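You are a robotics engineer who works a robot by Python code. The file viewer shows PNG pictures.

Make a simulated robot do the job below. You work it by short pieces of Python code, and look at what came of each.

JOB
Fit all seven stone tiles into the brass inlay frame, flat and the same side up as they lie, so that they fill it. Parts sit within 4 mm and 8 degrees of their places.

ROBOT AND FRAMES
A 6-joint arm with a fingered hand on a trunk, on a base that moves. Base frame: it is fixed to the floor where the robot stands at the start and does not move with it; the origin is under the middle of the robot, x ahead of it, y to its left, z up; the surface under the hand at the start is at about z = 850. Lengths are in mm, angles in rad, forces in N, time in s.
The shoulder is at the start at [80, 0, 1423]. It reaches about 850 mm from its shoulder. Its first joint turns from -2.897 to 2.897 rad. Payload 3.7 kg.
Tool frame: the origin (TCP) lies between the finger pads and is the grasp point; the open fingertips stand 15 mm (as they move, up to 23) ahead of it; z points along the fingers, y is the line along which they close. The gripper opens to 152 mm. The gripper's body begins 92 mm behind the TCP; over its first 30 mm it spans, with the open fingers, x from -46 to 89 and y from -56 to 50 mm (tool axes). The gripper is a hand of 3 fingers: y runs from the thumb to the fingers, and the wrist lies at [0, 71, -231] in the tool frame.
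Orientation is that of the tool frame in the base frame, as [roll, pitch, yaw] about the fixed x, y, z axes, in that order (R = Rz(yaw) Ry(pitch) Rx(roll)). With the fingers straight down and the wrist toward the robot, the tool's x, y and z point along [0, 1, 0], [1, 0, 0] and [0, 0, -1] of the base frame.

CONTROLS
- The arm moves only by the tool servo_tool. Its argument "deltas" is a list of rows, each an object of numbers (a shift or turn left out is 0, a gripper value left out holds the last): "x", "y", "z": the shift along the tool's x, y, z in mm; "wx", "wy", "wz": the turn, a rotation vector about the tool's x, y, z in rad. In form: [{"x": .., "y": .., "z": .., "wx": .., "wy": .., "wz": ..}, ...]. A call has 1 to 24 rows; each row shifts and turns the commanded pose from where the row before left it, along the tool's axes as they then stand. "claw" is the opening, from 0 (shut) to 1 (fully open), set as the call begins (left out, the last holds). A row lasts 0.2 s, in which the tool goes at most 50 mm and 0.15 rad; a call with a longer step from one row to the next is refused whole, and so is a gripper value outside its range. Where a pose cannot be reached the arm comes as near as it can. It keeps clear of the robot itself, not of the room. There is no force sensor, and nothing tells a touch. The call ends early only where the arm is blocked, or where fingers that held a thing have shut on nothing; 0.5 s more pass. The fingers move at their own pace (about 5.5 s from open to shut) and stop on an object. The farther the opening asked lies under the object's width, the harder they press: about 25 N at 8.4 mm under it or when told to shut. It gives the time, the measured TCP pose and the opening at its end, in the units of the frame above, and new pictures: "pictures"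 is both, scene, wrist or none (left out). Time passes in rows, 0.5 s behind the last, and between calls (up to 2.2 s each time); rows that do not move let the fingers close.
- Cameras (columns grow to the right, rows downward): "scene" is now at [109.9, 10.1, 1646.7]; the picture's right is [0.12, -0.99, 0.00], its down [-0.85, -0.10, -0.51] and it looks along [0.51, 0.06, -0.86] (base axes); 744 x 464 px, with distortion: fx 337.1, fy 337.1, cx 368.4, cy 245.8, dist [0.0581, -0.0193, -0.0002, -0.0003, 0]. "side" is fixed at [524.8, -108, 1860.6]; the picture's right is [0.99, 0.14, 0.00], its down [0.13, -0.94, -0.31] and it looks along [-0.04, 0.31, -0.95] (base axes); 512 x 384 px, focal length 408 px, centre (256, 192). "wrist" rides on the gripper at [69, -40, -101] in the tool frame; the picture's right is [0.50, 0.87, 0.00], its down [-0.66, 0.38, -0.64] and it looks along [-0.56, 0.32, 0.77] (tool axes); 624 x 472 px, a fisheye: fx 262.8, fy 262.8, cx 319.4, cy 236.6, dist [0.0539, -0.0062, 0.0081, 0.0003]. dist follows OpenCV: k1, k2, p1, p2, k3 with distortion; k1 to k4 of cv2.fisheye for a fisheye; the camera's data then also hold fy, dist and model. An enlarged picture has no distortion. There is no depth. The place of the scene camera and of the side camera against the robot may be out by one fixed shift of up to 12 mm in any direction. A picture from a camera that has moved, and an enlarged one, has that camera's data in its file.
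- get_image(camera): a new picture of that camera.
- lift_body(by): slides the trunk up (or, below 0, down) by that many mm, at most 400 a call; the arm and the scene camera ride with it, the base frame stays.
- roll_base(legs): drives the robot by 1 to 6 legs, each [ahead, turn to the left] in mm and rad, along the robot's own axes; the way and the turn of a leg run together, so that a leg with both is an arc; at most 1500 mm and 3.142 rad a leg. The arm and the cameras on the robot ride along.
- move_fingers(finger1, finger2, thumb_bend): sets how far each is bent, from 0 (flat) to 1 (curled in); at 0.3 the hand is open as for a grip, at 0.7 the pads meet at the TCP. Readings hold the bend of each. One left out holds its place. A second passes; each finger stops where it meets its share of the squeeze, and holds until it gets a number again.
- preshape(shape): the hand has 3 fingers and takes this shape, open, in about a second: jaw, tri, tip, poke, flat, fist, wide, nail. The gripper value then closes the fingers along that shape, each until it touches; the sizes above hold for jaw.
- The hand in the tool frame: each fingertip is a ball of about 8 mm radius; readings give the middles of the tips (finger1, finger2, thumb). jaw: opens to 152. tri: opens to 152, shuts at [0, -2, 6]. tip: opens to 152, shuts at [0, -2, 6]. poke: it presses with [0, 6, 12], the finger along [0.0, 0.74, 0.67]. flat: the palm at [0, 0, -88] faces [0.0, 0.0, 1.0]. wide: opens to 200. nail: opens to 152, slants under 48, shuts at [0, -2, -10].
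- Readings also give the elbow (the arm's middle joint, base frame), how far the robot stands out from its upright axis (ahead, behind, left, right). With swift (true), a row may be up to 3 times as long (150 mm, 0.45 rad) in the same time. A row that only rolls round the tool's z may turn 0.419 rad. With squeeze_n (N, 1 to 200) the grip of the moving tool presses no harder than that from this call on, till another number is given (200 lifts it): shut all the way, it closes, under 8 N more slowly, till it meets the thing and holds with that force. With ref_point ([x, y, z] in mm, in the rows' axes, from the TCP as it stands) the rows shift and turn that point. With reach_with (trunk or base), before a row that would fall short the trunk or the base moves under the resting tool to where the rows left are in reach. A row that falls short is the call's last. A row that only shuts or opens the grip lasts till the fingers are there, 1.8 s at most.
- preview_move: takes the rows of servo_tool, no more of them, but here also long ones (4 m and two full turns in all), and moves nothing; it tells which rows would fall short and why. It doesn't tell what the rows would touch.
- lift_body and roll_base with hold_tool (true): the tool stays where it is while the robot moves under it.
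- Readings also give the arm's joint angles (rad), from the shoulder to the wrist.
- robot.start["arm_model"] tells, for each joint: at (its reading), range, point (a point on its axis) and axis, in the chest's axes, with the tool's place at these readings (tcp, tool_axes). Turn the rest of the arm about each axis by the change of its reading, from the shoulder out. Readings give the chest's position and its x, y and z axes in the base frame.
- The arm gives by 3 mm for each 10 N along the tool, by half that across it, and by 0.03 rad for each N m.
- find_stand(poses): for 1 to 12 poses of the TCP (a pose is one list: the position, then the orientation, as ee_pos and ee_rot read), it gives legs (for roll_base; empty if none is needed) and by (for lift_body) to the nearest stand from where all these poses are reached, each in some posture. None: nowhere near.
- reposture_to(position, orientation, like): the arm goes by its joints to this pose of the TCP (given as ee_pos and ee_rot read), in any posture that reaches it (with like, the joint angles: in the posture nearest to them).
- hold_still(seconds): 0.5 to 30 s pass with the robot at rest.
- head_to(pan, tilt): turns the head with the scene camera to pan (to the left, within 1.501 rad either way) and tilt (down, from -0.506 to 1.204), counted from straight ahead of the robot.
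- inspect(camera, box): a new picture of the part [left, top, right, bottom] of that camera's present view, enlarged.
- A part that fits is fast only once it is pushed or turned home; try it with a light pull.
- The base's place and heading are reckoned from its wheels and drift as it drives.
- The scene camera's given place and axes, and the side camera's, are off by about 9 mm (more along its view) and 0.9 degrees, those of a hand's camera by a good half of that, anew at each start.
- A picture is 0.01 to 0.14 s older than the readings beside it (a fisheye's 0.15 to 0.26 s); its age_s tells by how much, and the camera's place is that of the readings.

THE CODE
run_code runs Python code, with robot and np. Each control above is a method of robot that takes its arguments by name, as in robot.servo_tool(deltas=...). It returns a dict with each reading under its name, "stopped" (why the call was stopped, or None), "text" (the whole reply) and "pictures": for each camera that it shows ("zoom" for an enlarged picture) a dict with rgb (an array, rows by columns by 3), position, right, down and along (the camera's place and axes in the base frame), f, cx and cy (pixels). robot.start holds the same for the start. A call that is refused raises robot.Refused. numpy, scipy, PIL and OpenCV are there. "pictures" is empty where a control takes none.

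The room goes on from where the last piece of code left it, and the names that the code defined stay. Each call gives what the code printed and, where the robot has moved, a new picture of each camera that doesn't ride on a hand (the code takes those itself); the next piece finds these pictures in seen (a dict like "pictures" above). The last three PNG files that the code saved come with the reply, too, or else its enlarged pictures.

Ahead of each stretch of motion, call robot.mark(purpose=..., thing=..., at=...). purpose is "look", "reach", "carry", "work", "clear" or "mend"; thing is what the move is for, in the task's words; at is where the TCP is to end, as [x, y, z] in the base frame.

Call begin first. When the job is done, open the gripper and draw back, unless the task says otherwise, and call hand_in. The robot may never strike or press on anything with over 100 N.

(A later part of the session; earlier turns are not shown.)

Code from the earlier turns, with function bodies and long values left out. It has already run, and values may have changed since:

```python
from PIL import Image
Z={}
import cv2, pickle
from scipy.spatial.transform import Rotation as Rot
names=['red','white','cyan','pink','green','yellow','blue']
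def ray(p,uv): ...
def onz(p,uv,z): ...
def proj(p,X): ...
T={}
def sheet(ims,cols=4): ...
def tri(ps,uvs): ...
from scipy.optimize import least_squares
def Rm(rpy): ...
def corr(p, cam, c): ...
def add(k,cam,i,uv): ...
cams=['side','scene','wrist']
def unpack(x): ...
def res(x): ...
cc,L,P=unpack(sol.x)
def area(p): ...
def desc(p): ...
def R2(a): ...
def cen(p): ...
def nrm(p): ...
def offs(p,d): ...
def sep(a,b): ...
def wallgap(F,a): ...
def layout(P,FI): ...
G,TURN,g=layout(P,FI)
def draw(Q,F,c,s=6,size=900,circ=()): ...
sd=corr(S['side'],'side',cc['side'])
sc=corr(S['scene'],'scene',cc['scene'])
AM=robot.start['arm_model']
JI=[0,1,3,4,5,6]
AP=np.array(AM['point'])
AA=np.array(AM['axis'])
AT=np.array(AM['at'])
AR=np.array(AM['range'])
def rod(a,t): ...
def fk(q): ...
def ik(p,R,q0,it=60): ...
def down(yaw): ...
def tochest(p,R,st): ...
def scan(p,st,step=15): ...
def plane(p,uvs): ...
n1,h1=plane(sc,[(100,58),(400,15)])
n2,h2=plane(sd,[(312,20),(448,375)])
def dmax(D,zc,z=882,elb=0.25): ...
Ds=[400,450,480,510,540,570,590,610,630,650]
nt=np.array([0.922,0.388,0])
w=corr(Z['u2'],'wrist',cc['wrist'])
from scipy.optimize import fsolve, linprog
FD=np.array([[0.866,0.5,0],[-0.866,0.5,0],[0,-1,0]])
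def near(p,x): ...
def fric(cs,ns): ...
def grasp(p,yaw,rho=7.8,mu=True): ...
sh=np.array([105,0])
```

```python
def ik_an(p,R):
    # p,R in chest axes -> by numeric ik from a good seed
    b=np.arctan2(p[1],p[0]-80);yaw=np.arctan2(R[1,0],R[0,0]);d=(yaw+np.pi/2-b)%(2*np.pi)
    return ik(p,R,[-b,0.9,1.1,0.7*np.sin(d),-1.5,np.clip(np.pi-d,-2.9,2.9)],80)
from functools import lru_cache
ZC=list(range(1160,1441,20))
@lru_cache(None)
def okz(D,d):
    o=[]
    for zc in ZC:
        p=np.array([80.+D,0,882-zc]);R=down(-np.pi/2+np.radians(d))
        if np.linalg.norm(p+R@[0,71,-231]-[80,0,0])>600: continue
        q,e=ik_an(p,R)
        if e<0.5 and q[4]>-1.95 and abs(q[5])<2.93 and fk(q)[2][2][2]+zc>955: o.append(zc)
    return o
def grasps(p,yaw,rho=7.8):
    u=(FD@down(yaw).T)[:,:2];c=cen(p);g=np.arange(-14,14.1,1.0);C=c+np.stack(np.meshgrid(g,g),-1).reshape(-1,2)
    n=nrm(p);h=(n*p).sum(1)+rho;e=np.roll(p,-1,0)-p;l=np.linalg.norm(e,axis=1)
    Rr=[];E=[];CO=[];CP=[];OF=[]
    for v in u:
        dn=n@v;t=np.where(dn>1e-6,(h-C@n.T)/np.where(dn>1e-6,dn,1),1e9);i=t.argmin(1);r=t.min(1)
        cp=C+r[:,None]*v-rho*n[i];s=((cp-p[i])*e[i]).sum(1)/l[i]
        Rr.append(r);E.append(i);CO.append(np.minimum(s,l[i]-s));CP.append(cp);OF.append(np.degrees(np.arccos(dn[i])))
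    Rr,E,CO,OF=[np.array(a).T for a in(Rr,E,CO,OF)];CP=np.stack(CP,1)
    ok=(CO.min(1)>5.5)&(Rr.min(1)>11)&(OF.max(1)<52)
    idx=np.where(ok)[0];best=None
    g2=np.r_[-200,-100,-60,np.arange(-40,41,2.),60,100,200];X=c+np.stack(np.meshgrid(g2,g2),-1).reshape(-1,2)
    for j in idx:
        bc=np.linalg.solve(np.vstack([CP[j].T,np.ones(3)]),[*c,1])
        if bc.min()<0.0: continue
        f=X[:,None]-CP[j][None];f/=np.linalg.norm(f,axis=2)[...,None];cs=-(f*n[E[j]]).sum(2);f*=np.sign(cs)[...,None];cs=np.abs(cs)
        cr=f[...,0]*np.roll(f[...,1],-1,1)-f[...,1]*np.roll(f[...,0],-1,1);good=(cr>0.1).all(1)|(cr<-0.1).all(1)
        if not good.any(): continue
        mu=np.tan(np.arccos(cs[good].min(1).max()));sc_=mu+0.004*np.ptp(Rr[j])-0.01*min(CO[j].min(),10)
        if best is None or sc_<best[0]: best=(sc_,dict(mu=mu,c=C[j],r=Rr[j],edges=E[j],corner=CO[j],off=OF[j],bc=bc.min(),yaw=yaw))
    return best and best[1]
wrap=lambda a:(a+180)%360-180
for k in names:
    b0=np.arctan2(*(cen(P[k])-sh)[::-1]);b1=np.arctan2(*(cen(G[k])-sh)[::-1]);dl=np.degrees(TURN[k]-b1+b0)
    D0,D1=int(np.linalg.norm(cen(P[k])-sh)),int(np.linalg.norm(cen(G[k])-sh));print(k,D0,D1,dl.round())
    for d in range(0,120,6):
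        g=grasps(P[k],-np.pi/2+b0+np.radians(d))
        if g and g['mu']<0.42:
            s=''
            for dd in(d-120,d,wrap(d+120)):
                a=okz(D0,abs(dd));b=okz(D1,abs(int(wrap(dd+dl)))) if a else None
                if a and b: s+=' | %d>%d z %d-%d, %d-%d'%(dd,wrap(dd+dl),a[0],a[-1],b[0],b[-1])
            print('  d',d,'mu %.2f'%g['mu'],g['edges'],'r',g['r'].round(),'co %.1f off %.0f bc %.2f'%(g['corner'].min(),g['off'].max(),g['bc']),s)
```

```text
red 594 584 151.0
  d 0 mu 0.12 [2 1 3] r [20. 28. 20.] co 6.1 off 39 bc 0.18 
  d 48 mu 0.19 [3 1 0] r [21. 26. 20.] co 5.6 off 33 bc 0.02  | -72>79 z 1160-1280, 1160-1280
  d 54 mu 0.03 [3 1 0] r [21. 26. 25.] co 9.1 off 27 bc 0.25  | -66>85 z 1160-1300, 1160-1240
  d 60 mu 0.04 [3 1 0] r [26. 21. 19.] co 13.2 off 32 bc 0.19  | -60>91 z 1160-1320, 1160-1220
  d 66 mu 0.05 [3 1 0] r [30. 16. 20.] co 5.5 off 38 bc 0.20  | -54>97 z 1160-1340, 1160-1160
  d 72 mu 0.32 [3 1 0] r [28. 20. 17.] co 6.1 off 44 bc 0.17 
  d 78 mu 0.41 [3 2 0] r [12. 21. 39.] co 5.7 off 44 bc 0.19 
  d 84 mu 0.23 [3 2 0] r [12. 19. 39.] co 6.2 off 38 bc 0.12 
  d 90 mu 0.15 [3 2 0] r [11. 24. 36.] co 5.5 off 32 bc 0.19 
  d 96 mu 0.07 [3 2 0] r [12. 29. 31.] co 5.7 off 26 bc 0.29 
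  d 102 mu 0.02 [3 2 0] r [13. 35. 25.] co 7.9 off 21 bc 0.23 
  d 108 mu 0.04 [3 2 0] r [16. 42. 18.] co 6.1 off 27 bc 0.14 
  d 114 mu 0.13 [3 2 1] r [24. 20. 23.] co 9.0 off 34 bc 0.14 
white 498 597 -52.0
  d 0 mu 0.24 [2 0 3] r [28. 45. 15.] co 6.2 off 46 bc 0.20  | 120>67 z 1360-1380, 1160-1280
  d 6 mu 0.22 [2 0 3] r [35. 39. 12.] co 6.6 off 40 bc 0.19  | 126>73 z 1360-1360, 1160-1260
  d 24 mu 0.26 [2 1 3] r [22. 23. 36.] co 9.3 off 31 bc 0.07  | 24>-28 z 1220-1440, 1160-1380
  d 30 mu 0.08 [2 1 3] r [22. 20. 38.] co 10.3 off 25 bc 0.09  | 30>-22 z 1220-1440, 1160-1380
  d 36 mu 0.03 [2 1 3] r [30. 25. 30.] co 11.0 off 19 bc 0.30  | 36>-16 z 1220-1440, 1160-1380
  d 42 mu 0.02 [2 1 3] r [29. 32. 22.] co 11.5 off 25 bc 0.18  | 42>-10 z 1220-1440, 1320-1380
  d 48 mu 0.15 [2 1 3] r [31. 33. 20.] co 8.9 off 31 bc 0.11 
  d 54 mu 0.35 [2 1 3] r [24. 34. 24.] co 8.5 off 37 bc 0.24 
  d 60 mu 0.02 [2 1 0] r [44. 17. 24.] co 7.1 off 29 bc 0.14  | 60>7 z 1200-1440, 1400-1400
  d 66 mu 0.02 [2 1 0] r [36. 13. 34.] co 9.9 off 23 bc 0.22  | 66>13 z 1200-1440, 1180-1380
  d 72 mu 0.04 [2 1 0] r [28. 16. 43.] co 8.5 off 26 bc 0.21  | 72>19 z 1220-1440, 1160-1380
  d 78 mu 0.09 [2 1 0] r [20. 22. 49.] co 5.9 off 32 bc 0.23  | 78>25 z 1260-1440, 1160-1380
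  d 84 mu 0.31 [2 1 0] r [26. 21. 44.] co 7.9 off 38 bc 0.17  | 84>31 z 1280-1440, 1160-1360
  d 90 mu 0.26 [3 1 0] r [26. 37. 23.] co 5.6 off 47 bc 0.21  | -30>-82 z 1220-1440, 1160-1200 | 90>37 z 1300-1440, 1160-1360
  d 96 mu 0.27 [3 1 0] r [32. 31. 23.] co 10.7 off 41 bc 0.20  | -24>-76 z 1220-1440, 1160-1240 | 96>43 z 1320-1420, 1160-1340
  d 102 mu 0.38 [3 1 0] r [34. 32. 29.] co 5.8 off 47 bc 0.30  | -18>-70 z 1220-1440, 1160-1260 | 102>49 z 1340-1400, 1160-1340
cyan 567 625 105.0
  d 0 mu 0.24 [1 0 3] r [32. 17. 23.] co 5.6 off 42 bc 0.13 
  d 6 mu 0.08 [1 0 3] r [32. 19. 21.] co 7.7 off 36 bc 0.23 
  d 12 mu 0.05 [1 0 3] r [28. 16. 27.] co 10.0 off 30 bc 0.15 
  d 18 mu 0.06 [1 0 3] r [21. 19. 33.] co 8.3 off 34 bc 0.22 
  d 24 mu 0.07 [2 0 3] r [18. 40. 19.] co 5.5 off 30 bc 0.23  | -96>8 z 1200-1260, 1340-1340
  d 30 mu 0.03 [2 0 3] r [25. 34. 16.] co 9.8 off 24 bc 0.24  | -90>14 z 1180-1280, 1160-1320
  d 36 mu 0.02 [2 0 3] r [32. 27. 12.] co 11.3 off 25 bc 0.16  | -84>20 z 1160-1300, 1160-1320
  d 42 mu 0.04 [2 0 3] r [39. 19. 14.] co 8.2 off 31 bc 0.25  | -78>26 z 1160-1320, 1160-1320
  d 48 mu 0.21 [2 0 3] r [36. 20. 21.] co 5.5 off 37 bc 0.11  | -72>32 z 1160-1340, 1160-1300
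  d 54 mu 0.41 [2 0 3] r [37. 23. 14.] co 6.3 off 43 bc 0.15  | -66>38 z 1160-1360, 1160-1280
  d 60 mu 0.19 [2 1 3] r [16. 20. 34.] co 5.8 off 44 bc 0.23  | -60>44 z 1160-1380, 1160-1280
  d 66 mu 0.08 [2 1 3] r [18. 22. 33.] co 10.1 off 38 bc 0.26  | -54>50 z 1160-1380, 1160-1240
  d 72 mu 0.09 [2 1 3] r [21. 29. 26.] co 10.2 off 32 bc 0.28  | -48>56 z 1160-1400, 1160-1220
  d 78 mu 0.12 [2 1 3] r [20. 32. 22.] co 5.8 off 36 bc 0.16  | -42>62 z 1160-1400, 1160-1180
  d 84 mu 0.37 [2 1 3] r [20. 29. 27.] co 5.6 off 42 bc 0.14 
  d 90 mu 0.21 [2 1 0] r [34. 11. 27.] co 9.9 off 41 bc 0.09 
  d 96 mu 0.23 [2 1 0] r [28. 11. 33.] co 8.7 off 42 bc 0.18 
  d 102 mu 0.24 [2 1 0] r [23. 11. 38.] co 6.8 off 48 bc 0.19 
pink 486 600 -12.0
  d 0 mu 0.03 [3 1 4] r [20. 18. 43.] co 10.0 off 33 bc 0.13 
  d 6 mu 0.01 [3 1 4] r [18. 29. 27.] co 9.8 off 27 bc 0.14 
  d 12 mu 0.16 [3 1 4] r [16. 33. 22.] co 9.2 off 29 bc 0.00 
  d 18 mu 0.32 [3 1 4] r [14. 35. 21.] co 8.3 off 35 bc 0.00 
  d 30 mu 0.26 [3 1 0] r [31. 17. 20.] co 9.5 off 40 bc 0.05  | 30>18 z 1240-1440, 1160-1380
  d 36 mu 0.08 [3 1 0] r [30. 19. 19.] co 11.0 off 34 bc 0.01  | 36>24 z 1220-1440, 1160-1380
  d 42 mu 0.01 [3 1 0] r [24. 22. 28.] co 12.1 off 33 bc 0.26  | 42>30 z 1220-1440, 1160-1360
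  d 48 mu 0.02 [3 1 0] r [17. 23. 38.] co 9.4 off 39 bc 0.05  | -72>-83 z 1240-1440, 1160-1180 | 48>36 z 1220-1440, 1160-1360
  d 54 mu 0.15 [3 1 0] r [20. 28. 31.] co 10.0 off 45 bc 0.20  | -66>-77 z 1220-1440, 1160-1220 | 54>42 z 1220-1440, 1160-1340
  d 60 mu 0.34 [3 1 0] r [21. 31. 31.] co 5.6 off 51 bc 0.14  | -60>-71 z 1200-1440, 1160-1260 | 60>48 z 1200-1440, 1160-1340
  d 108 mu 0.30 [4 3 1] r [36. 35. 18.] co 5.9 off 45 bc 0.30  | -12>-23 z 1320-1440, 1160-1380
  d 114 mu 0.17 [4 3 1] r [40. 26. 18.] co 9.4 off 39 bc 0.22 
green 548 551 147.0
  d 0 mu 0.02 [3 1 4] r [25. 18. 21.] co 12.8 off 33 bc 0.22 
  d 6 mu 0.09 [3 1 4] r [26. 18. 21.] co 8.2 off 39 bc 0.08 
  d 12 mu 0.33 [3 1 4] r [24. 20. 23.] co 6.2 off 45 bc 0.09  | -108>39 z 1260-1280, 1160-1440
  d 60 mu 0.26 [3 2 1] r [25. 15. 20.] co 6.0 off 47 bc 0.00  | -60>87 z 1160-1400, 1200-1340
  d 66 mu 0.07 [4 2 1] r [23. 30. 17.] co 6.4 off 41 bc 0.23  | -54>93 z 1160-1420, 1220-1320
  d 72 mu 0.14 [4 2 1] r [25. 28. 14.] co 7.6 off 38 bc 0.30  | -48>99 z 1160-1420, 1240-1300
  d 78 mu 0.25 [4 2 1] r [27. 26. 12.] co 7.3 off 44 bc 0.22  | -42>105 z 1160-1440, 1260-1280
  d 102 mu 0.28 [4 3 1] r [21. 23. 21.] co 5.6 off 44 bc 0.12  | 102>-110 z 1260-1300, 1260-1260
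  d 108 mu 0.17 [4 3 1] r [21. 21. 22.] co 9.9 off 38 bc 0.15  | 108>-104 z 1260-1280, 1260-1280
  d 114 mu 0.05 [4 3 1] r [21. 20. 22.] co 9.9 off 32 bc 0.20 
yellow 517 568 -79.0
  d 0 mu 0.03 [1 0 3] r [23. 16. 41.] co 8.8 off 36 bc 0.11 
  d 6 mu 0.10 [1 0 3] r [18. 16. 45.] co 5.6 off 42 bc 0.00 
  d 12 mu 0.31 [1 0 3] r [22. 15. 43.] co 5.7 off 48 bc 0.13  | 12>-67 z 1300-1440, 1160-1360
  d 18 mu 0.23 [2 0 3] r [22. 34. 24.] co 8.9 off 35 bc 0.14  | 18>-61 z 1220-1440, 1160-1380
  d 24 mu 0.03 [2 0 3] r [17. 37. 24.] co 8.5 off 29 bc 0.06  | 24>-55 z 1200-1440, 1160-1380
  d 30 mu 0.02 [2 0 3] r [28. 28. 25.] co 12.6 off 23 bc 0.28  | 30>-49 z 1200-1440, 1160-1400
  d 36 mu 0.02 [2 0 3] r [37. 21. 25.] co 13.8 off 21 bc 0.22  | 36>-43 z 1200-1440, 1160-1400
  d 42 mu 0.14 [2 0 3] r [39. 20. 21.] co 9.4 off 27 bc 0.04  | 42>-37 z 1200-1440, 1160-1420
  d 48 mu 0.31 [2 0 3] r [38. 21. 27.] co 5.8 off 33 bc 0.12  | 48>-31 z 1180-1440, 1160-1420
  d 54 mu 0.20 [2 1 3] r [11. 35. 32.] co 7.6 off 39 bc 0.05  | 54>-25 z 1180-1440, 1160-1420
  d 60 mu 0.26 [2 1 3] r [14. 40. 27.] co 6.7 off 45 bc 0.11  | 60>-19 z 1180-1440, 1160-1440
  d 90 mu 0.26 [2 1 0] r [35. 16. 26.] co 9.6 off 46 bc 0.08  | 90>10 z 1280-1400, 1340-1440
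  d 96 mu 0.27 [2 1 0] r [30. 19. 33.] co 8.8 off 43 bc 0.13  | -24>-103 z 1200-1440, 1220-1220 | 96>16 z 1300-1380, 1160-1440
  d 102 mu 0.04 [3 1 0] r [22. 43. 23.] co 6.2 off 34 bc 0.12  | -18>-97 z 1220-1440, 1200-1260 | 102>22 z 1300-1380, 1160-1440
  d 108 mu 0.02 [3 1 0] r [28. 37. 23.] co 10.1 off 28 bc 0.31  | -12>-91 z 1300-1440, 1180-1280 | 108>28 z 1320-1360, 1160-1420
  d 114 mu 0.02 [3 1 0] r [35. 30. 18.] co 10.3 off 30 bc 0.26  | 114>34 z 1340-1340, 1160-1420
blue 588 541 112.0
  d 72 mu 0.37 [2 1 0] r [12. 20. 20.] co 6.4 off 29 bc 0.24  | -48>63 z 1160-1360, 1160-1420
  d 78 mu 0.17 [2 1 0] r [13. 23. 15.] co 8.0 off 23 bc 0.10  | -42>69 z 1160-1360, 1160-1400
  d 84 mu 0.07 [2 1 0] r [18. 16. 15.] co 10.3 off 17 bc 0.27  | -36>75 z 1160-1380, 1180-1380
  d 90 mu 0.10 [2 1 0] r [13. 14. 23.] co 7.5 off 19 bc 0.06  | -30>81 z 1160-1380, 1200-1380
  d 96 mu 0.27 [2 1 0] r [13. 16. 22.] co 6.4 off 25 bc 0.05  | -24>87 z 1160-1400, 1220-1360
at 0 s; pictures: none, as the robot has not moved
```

```python
robot.mark(purpose='reach',thing='green stone tile',at=[585,262,880])
r=robot.lift_body(by=-158);print(r['text'])
r=robot.roll_base(legs=[[28,0]]);print(r['text'])
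last=r
```

```text
t: 2.5
ee_pos: [336.7, 496.5, 932.7]
ee_rot: [3.141, 0.0, 1.572]
finger_gap: 151.8
shape: jaw
bend: [0.3, 0.3, 0.3]
fingertips: [[73.5, 42.4, 6.4], [-73.5, 42.4, 6.2], [-1.1, -83.8, 5.6]]
joint angles: [-0.986, 1.196, 0.0, 0.469, 0.634, -2.011, 1.161]
elbow: [262.4, 274.4, 1174.5]
trunk travel left (down, up): [-626.0, 214.0]
robot x, y, heading: [-0.4, 2.1, -0.005]
stands out: [467.0, 268.0, 591.0, 304.0]
chest position: [0.3, 0.5, 1266.3]
chest axes: [[1.0, 0.0, 0.0002], [0.0, 1.0, 0.0], [-0.0002, 0.0, 1.0]]
head pan, tilt: [0.122, 1.03]
t: 4.0
ee_pos: [364.0, 495.7, 932.3]
ee_rot: [3.141, 0.0, 1.572]
finger_gap: 151.8
shape: jaw
bend: [0.3, 0.3, 0.3]
fingertips: [[73.5, 42.4, 6.4], [-73.5, 42.4, 6.2], [-1.1, -83.8, 5.6]]
joint angles: [-0.986, 1.194, 0.0, 0.469, 0.634, -2.009, 1.161]
elbow: [290.0, 274.3, 1173.3]
trunk travel left (down, up): [-626.0, 214.0]
robot x, y, heading: [28.2, 2.7, 0.005]
stands out: [467.0, 268.0, 591.0, 304.0]
chest position: [26.4, 0.1, 1265.9]
chest axes: [[1.0, -0.0004, 0.0009], [0.0004, 1.0, -0.0002], [-0.0009, 0.0002, 1.0]]
head pan, tilt: [0.122, 1.03]
at 4 s; pictures: scene, side
```

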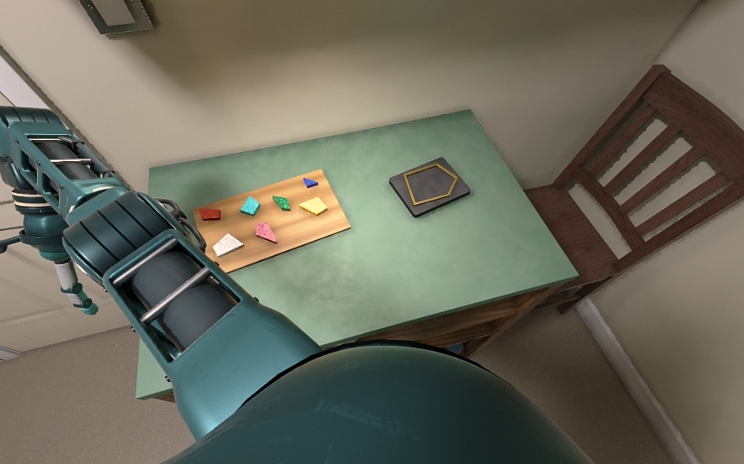

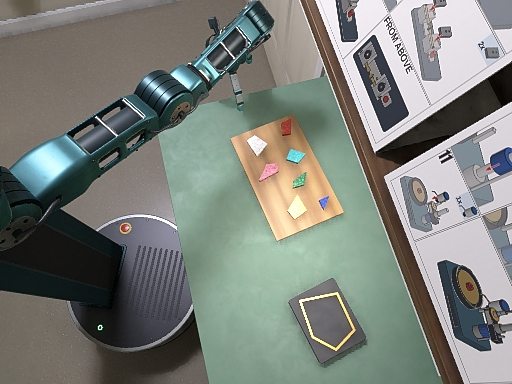

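```python
from scipy.ndimage import map_coordinates, gaussian_filter
def zoom_on(cam,pts,full,pad=6,minh=0):
    uv=proj(corr(full,cam,cc[cam]),pts);lo=uv.min(0)-pad;hi=uv.max(0)+pad;c=(lo+hi)/2;h=np.maximum((hi-lo)/2,minh)
    H,W=full['rgb'].shape[:2]
    b=[max(0,int(c[0]-h[0])),max(0,int(c[1]-h[1])),min(W,int(c[0]+h[0])+1),min(H,int(c[1]+h[1])+1)]
    return robot.inspect(camera=cam,box=b)['pictures']['zoom']
def p3(p,z): return np.c_[p,np.full(len(p),z)]
def getfull(cam): return robot.get_image(camera=cam)['pictures'][cam]
VIEWS=[] # dict(pic,cam,st,objs)
for k in names:
    for cam in cams: VIEWS.append(dict(pic=T[k,cam],cam=cam,st=cam+'0',objs=[k]))
VIEWS+= [dict(pic=Z['side_f2'],cam='side',st='side0',objs=['frame']),dict(pic=Z['sc_f2'],cam='scene',st='scene0',objs=['frame'])]
fs=getfull('scene');fw=getfull('wrist')
for k in names:
    pts=np.vstack([p3(P[k],L['top']),p3(P[k],L['bot'])])
    VIEWS.append(dict(pic=zoom_on('scene',pts,fs,minh=30),cam='scene',st='scene1',objs=[k]))
VIEWS.append(dict(pic=zoom_on('scene',p3(P['fo'],866),fs,minh=30),cam='scene',st='scene1',objs=['frame']))
W1=zoom_on('wrist',np.vstack([p3(P[k],866) for k in names]),fw)
def overlay(pic,polys,s=1):
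    im=cv2.resize(pic['rgb'],None,fx=s,fy=s,interpolation=cv2.INTER_CUBIC)
    for X in polys:
        X=np.vstack([np.linspace(a,b,8) for a,b in zip(X,np.roll(X,-1,0))])
        uv=(proj(pic,X)+0.5)*s-0.5;cv2.polylines(im,[np.round(uv*16).astype(np.int32)],True,(255,0,255),1,cv2.LINE_AA,4)
    return im
Image.fromarray(fw['rgb']).save('a.png')
Image.fromarray(overlay(corr(W1,'wrist',cc['wrist']),[p3(P[k],L['top']) for k in names],2)).save('b.png')
Image.fromarray(overlay(corr(VIEWS[-1]['pic'],'scene',cc['scene']),[p3(P['fo'],L['ftop'])],2)).save('c.png')
```

```text
at 4 s; pictures: a.png, b.png, c.png
```

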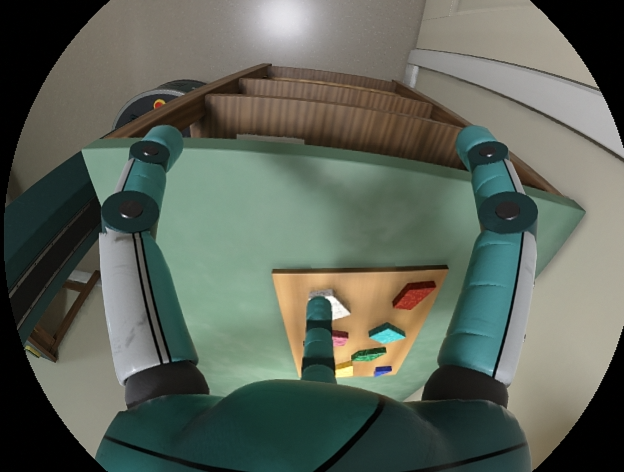

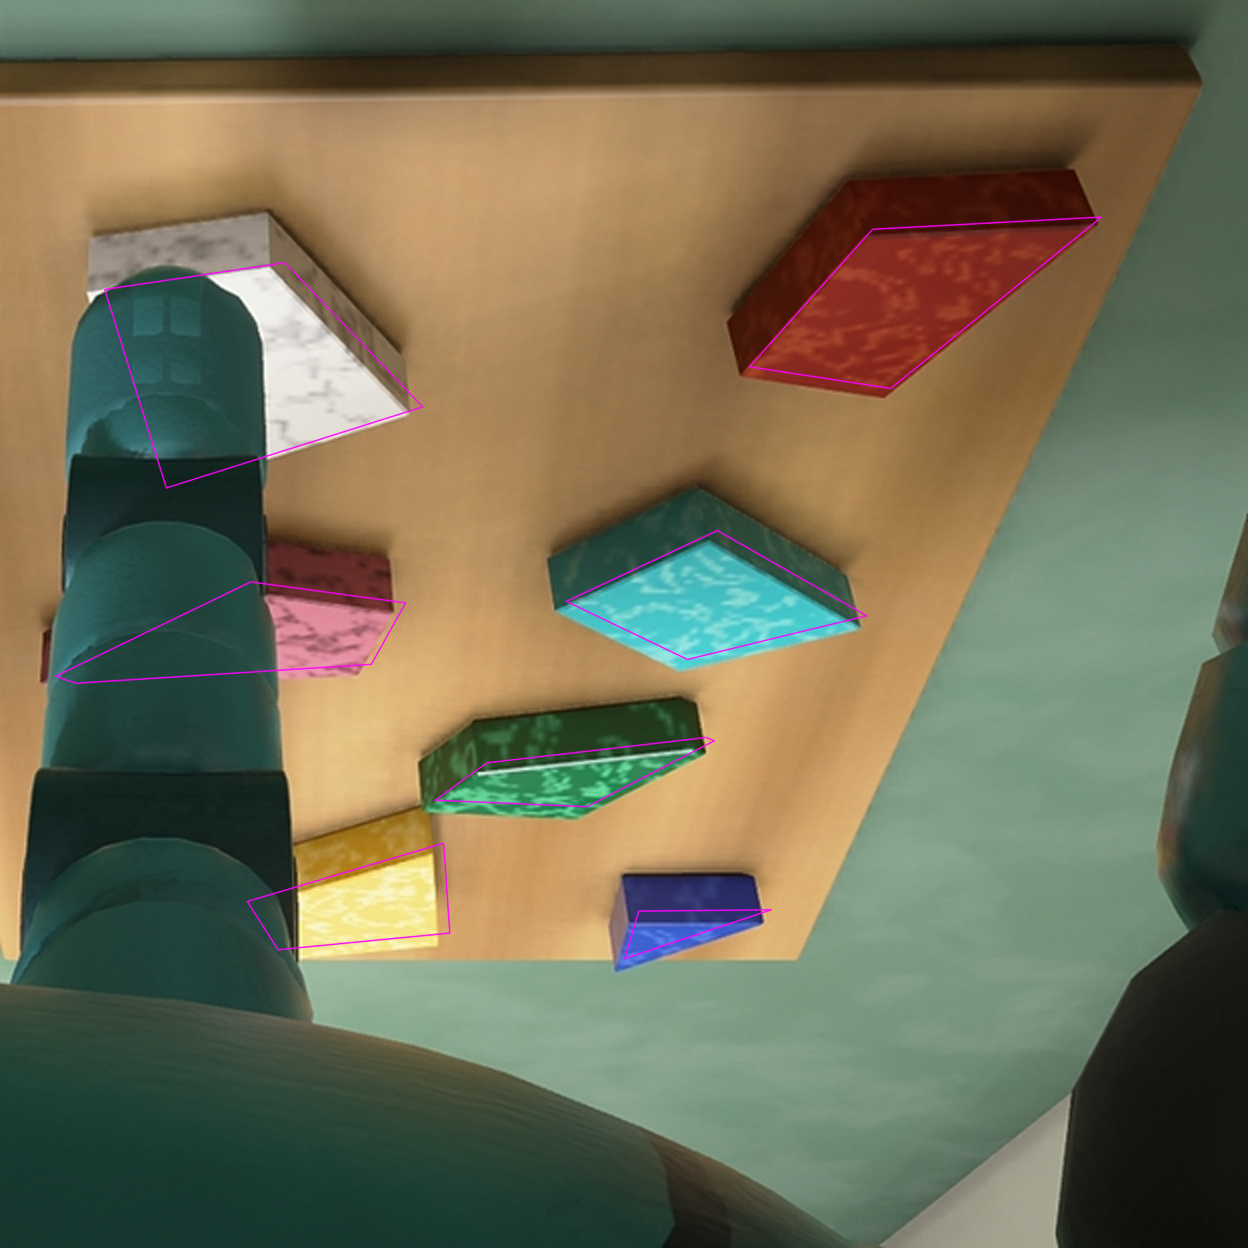

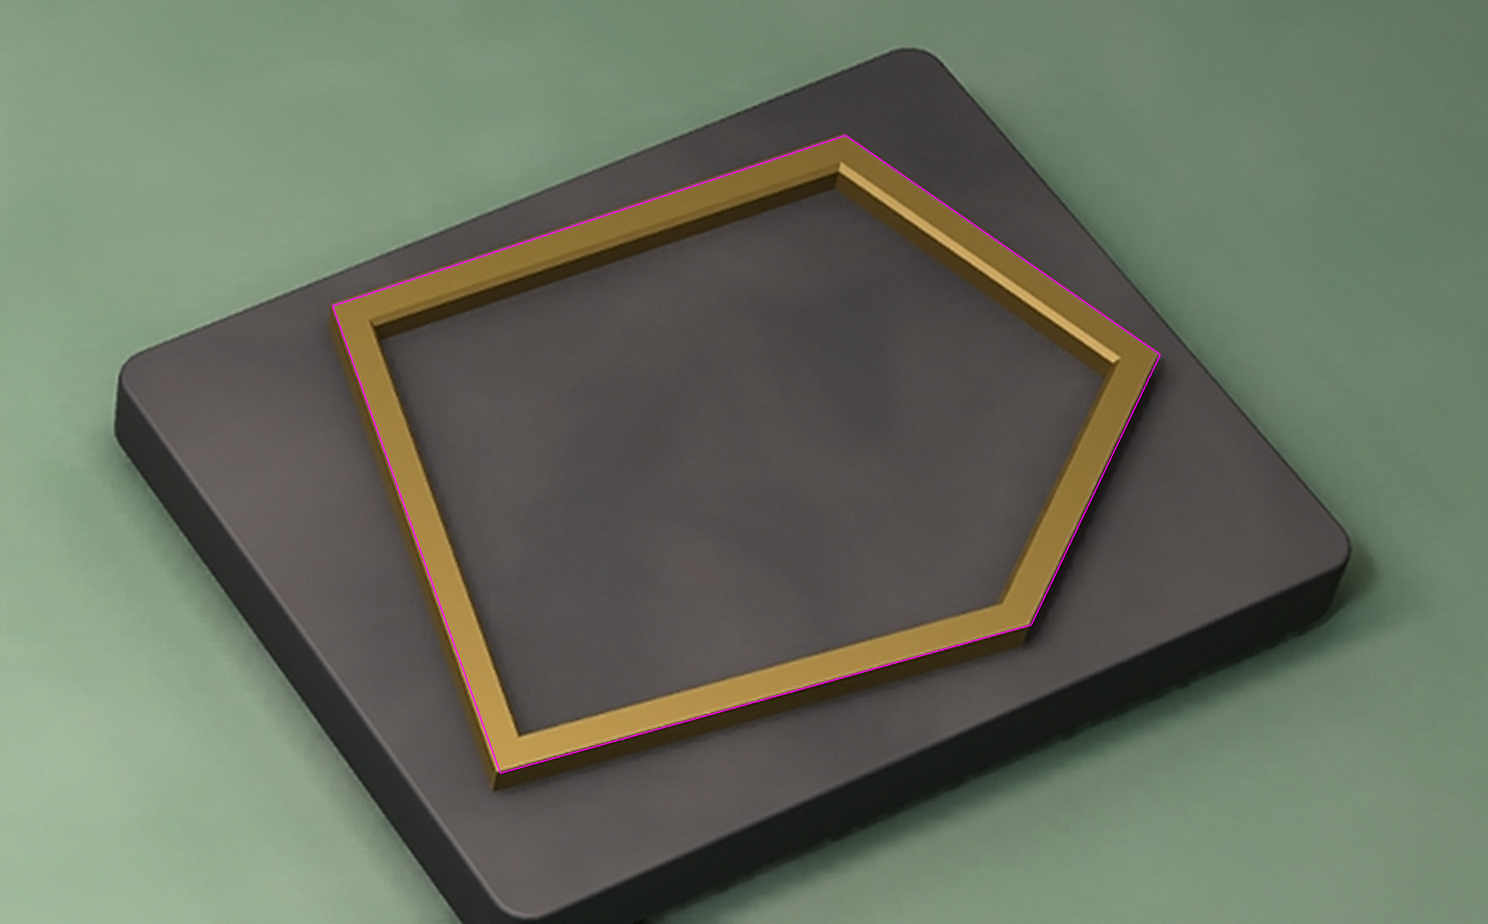

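```python
def qnow(r): return np.array(r['joint angles'])[JI]
def chest(r): return np.array([27.3,0,r['chest position'][2]])
def feas(p,yaw,q0,ch,j5=-1.95,elb=0.42,t0=(0,0)):
    # least tilt that keeps the wrist inside its limits
    def f(q):
        x,R,_,_=fk(q);w=Rot.from_matrix(R@down(yaw).T).as_rotvec()
        return np.r_[(x+ch-p)*3,w[:2]*30,w[2]*600]
    lo=AR[JI,0].copy();hi=AR[JI,1].copy();lo[4]=j5;lo[2]=elb;lo[5]=-2.96;hi[5]=2.96
    s=least_squares(f,np.clip(q0,lo+1e-4,hi-1e-4),bounds=(lo,hi),xtol=1e-10,ftol=1e-10);x,R,pts,_=fk(s.x)
    w=Rot.from_matrix(R@down(yaw).T).as_rotvec()
    return s.x,w[:2],np.linalg.norm(x+ch-p),pts+ch
def rows_from(p0,R0,poses):
    rows=[]
    for p,R in poses:
        d=R0.T@(p-p0);w=Rot.from_matrix(R0.T@R).as_rotvec()
        rows.append(dict(zip(('x','y','z','wx','wy','wz'),[float(v) for v in np.r_[d,w]])));p0,R0=p,R
    return rows
def ease(n,a=0.25):
    t=(np.arange(n)+0.5)/n;v=np.minimum(1,np.minimum(t,1-t)/a);return np.cumsum(v)/v.sum()
ch=chest(last)
for d in(104,108,111,114):
    b0=np.arctan2(*(cen(P['green'])-[107,0])[::-1]);g=grasp(P['green'],-np.pi/2+b0+np.radians(d))
    for z in(880,915):
        q,w,e,pts=feas(np.r_[g['c'],z],g['yaw'],qnow(last),ch,j5=-1.99,elb=0.3);print(d,z,q,np.degrees(w),round(e,1))
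    c=R2(TURN['green'])@(g['c']-cen(P['green']))+cen(G['green'])
    q,w,e,pts=feas(np.r_[c,888],g['yaw']+TURN['green'],[0,1,0.6,-0.7,-1.8,-1.4],ch,j5=-1.99,elb=0.3);print('   place',q,np.degrees(w),round(e,1))
```

```text
104 880 [-0.37  0.97  0.77  0.7  -1.94  1.39] [0. 0.] 0.0
104 915 [-0.37  1.08  0.66  0.72 -1.99  1.44] [-1.27  3.73] 0.1
   place [-0.04  1.09  0.55 -0.66 -1.9  -1.26] [0. 0.] 0.0
108 880 [-0.38  1.    0.69  0.68 -1.95  1.31] [-0.  0.] 0.0
108 915 [-0.38  1.12  0.57  0.69 -1.99  1.34] [-1.35  3.6 ] 0.0
   place [-0.05  1.04  0.65 -0.68 -1.9  -1.35] [ 0. -0.] 0.0
111 880 [-0.38  1.03  0.63  0.66 -1.95  1.24] [-0.  0.] 0.0
111 915 [-0.38  1.14  0.51  0.67 -1.99  1.28] [-1.25  3.24] 0.0
   place [-0.05  1.01  0.72 -0.7  -1.9  -1.42] [ 0. -0.] 0.0
114 880 [-0.39  1.07  0.55  0.64 -1.95  1.18] [ 0. -0.] 0.0
114 915 [-0.39  1.17  0.46  0.65 -1.99  1.21] [-1.06  2.74] 0.0
   place [-0.05  0.98  0.78 -0.71 -1.89 -1.48] [-0.  0.] 0.0
at 4 s; pictures: none, as the robot has not moved
```

```python
from scipy.ndimage import gaussian_filter1d
CMD=dict(p=np.array([364.3,496.0,932.3]),yaw=np.pi/2,tilt=np.zeros(2))
def Rof(yaw,tilt): return Rot.from_rotvec([tilt[0],tilt[1],0]).as_matrix()@down(yaw)
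def line(p1,yaw1=None,n=None,tilt=(0,0),step=35,a=0.25):
    p0,y0,t0=CMD['p'],CMD['yaw'],CMD['tilt'];p1=np.array(p1,float);y1=y0 if yaw1 is None else yaw1;t1=np.array(tilt,float)
    n=n or max(2,int(np.ceil(max(np.linalg.norm(p1-p0)/step,np.linalg.norm(np.r_[y1-y0,t1-t0])/0.13)/(1-a))))
    return [(p0+(p1-p0)*s,y0+(y1-y0)*s,t0+(t1-t0)*s) for s in ease(n,a)]
def check(path,show=False):
    q=qnow(last);ch=chest(last);o=[]
    for p,y,t in path:
        q,e=ik(p-ch,Rof(y,t),q);pts=fk(q)[2]+ch;o.append(np.r_[q,e,pts[2][2],pts[4][2],p[2],np.degrees(np.linalg.norm(t))])
    o=np.array(o)
    if show: print(o)
    else: print('min',o.min(0),'\nmax',o.max(0))
    return o
def torows(path): return rows_from(CMD['p'],Rof(CMD['yaw'],CMD['tilt']),[(p,Rof(y,t)) for p,y,t in path])
LOG=[]
def report(r):
    R=Rm(r['ee_rot']);e=np.array(r['ee_pos'])-CMD['p'];w=Rot.from_matrix(R@Rof(CMD['yaw'],CMD['tilt']).T).as_rotvec()
    print('t',r['t'],'stopped',r['stopped'],'pos',r['ee_pos'],'err',e,'rot err mrad',w*1000,'gap',r['finger_gap'],'\n q',r['joint angles'],'chest',r['chest position'],'\n tips',r['fingertips'],r['bend'])
def run(path,**kw):
    global last
    m=int(np.ceil(len(path)/24));sz=int(np.ceil(len(path)/m))
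    for i in range(0,len(path),sz):
        part=path[i:i+sz];r=robot.servo_tool(deltas=torows(part),**kw);last=r
        CMD.update(p=np.array(part[-1][0]),yaw=part[-1][1],tilt=np.array(part[-1][2]));LOG.append((dict(CMD),r))
        if r['stopped']: print(r['text']);break
    report(r);return r
SH0=np.array([107.3,0])
def bearing(p): return np.arctan2(p[1]-SH0[1],p[0]-SH0[0])
g=grasp(P['green'],-np.pi/2+bearing(cen(P['green']))+np.radians(111));print(g)
q,w,e,pts=feas(np.r_[g['c'],912],g['yaw'],qnow(last),chest(last),j5=-1.97,elb=0.5)
path=line(np.r_[g['c'],912],g['yaw'],tilt=w,n=16)
# keep the distance from the shoulder on the way
r0=np.linalg.norm(CMD['p'][:2]-SH0);r1=np.linalg.norm(g['c']-SH0)
path=[(np.r_[SH0+(p[:2]-SH0)/np.linalg.norm(p[:2]-SH0)*(r0+(r1-r0)*s),p[2]],y,t) for (p,y,t),s in zip(path,ease(16))]
o=check(path,True)
pv=robot.preview_move(deltas=torows(path));print(pv['text'])
if o[:,6].max()<2:
    robot.mark(purpose='reach',thing='green stone tile',at=[*map(float,g['c']),880])
    run(path,claw=46/152)
    fw=getfull('wrist');Image.fromarray(overlay(corr(fw,'wrist',cc['wrist']),[p3(P[k],L['top']) for k in names],2)).save('a.png')
```

```text
{'c': array([586.39, 260.4 ]), 'r': np.float64(21.098209794643964), 'tips': array([[606.22, 267.59],
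       [582.7 , 239.63],
       [570.24, 273.98]]), 'edges': [4, 3, 1], 'corner': array([13.14, 11.06, 10.52]), 'off': array([-24.37,  35.05,  -4.47]), 'mu': 0.0966796875, 'dc': np.float64(3.9374968147468037), 'yaw': np.float64(0.8714064945456153)}
[[  -0.98    1.2     0.45    0.63   -2.      1.16    0.05 1175.74 1162.69  932.09    0.08]
 [  -0.96    1.21    0.44    0.63   -2.      1.16    0.   1176.86 1162.03  931.45    0.33]
 [  -0.94    1.21    0.43    0.63   -1.99    1.16    0.02 1178.33 1160.99  930.4     0.75]
 [  -0.9     1.22    0.41    0.62   -1.98    1.17    0.04 1180.31 1159.56  928.92    1.33]
 [  -0.85    1.22    0.39    0.62   -1.97    1.18    0.01 1182.9  1157.98  927.22    2.  ]
 [  -0.8     1.23    0.37    0.61   -1.95    1.18    0.01 1184.83 1156.47  925.53    2.66]
 [  -0.76    1.23    0.35    0.6    -1.95    1.19    0.02 1185.9  1155.02  923.84    3.33]
 [  -0.71    1.23    0.35    0.59   -1.94    1.2     0.02 1185.61 1153.63  922.15    3.99]
 [  -0.66    1.23    0.36    0.59   -1.94    1.21    0.01 1183.64 1152.29  920.46    4.66]
 [  -0.61    1.22    0.38    0.58   -1.94    1.23    0.01 1180.12 1151.01  918.77    5.32]
 [  -0.57    1.2     0.41    0.57   -1.95    1.25    0.01 1175.45 1149.77  917.08    5.99]
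 [  -0.52    1.18    0.44    0.57   -1.96    1.27    0.   1170.01 1148.57  915.38    6.65]
 [  -0.48    1.17    0.47    0.56   -1.97    1.29    0.03 1164.71 1147.56  913.9     7.23]
 [  -0.46    1.16    0.49    0.56   -1.97    1.3     0.01 1160.96 1146.85  912.85    7.65]
 [  -0.44    1.15    0.51    0.56   -1.98    1.31    0.   1158.64 1146.42  912.21    7.9 ]
 [  -0.43    1.15    0.51    0.56   -1.98    1.31    0.01 1157.84 1146.28  912.      7.98]]
every row is in reach
fingertips at the last pose, as now bent (base frame): [[666.0, 287.0, 901.0], [572.0, 176.0, 917.0], [523.0, 312.0, 898.0]]
t 7.6 stopped None pos [587.4, 258.4, 910.7] err [ 1.01 -2.   -1.3 ] rot err mrad [3.18 2.31 3.86] gap 46.8 
 q [-0.429, 1.15, 0.0, 0.503, 0.555, -1.976, 1.306] chest [28.0, -0.2, 1265.2] 
 tips [[27.7, 14.2, 5.8], [-26.8, 15.5, 6.5], [0.8, -31.8, 6.0]] [0.58, 0.58, 0.58]
at 8 s; pictures: scene, side, a.png
```

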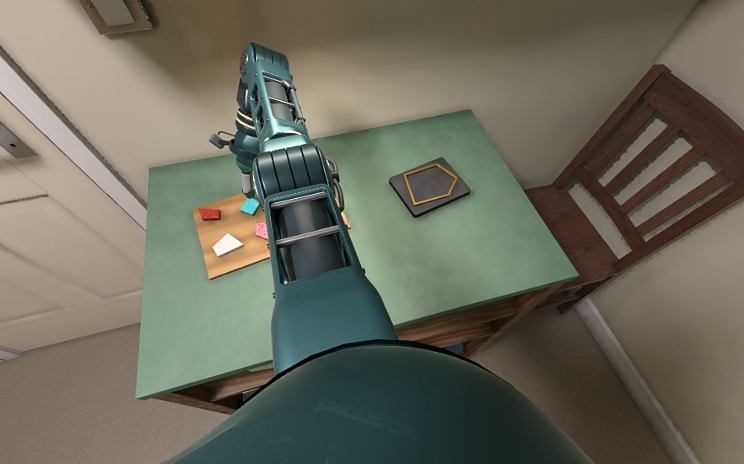

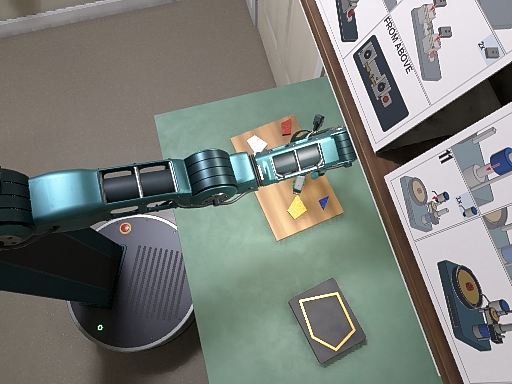

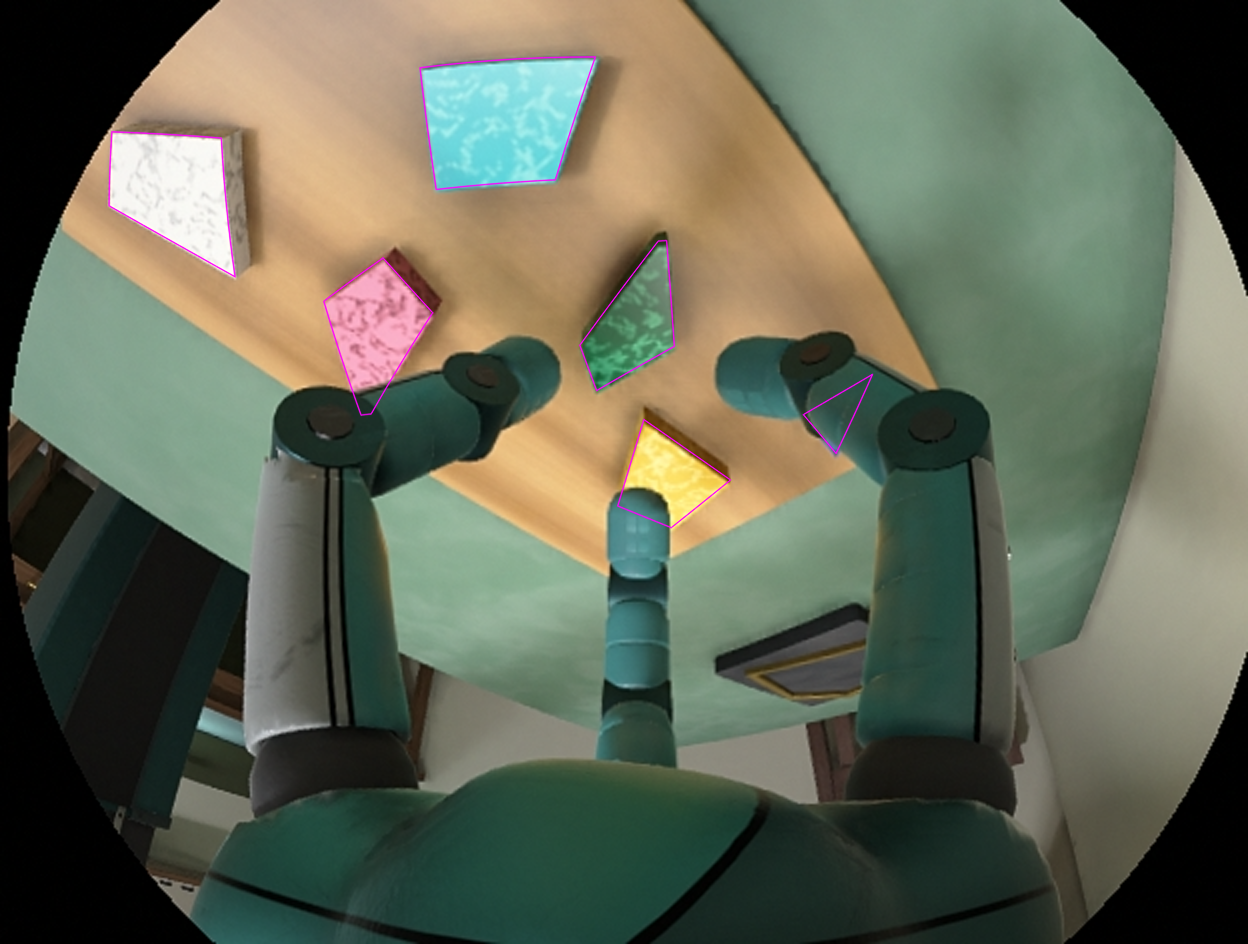

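```python
for k in ['white','cyan','pink','green','yellow']:
    pts=np.vstack([p3(P[k],L['top']),p3(P[k],L['bot'])])
    try: VIEWS.append(dict(pic=zoom_on('wrist',pts,fw,minh=45),cam='wrist',st='wrist2',objs=[k]))
    except Exception as e: print(k,e)
VIEWS.append(dict(pic=zoom_on('wrist',p3(P['fo'],866),fw,minh=30),cam='wrist',st='wrist2',objs=['frame']))
VIEWS.append(dict(pic=W1,cam='wrist',st='wrist1',objs=list(names)))
fs=getfull('scene')
for k in ['red','white']:
    VIEWS.append(dict(pic=zoom_on('scene',p3(P[k],862),fs,minh=30),cam='scene',st='scene2',objs=[k]))
TIPS=[dict(pic=robot.inspect(camera='wrist',box=[230,130,410,310])['pictures']['zoom'],r=last)]
Image.fromarray(TIPS[0]['pic']['rgb']).resize((1248,1248),Image.LANCZOS).save('a.png')
Image.fromarray(sheet([overlay(corr(v['pic'],'wrist',cc['wrist']),[p3(P[k if k!='frame' else 'fo'],L['top' if k!='frame' else 'ftop']) for k in v['objs']]) for v in VIEWS if v['st']=='wrist2'],3)).save('b.png')
for v in VIEWS:
    if v['st']=='wrist2': print({a:b for a,b in v['pic'].items() if a!='rgb'})
R=Rm(last['ee_rot']);print(R.T@(fw['position']-last['ee_pos']),(R.T@np.array([fw['right'],fw['down'],fw['along']]).T).T.tolist())
```

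```text
{'position': array([ 601.9,  350. , 1002.3]), 'right': array([ 0.98, -0.17,  0.02]), 'down': array([-0.13, -0.66,  0.74]), 'along': array([-0.12, -0.73, -0.67]), 'f': 362.4, 'cx': 777.1, 'cy': 777.1, 'age_s': 0.189}
{'position': array([ 601.9,  350. , 1002.3]), 'right': array([ 0.98, -0.17,  0.02]), 'down': array([-0.13, -0.66,  0.74]), 'along': array([-0.12, -0.73, -0.67]), 'f': 1027.5, 'cx': 650.4, 'cy': 1173.3, 'age_s': 0.189}
{'position': array([ 601.9,  350. , 1002.3]), 'right': array([ 0.98, -0.17,  0.02]), 'down': array([-0.13, -0.66,  0.74]), 'along': array([-0.12, -0.73, -0.67]), 'f': 1273.7, 'cx': 1040.6, 'cy': 731.3, 'age_s': 0.189}
{'position': array([ 601.9,  350. , 1002.3]), 'right': array([ 0.98, -0.17,  0.02]), 'down': array([-0.13, -0.66,  0.74]), 'along': array([-0.12, -0.73, -0.67]), 'f': 1560.9, 'cx': 350.4, 'cy': 836.7, 'age_s': 0.189}
{'position': array([ 601.9,  350. , 1002.3]), 'right': array([ 0.98, -0.17,  0.02]), 'down': array([-0.13, -0.66,  0.74]), 'along': array([-0.12, -0.73, -0.67]), 'f': 1758.0, 'cx': 193.2, 'cy': 347.6, 'age_s': 0.189}
{'position': array([ 601.9,  350. , 1002.3]), 'right': array([ 0.98, -0.17,  0.02]), 'down': array([-0.13, -0.66,  0.74]), 'along': array([-0.12, -0.73, -0.67]), 'f': 1416.7, 'cx': -258.2, 'cy': -268.6, 'age_s': 0.189}
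[  68.87  -39.72 -103.3 ] [[0.49808495398528735, 0.867156267746526, -0.00079744679439321], [-0.6632444120029299, 0.38032355210734436, -0.6446329154327604], [-0.5587439052879943, 0.3215208177822907, 0.7644522496769358]]
at 8 s; pictures: a.png, b.png
```

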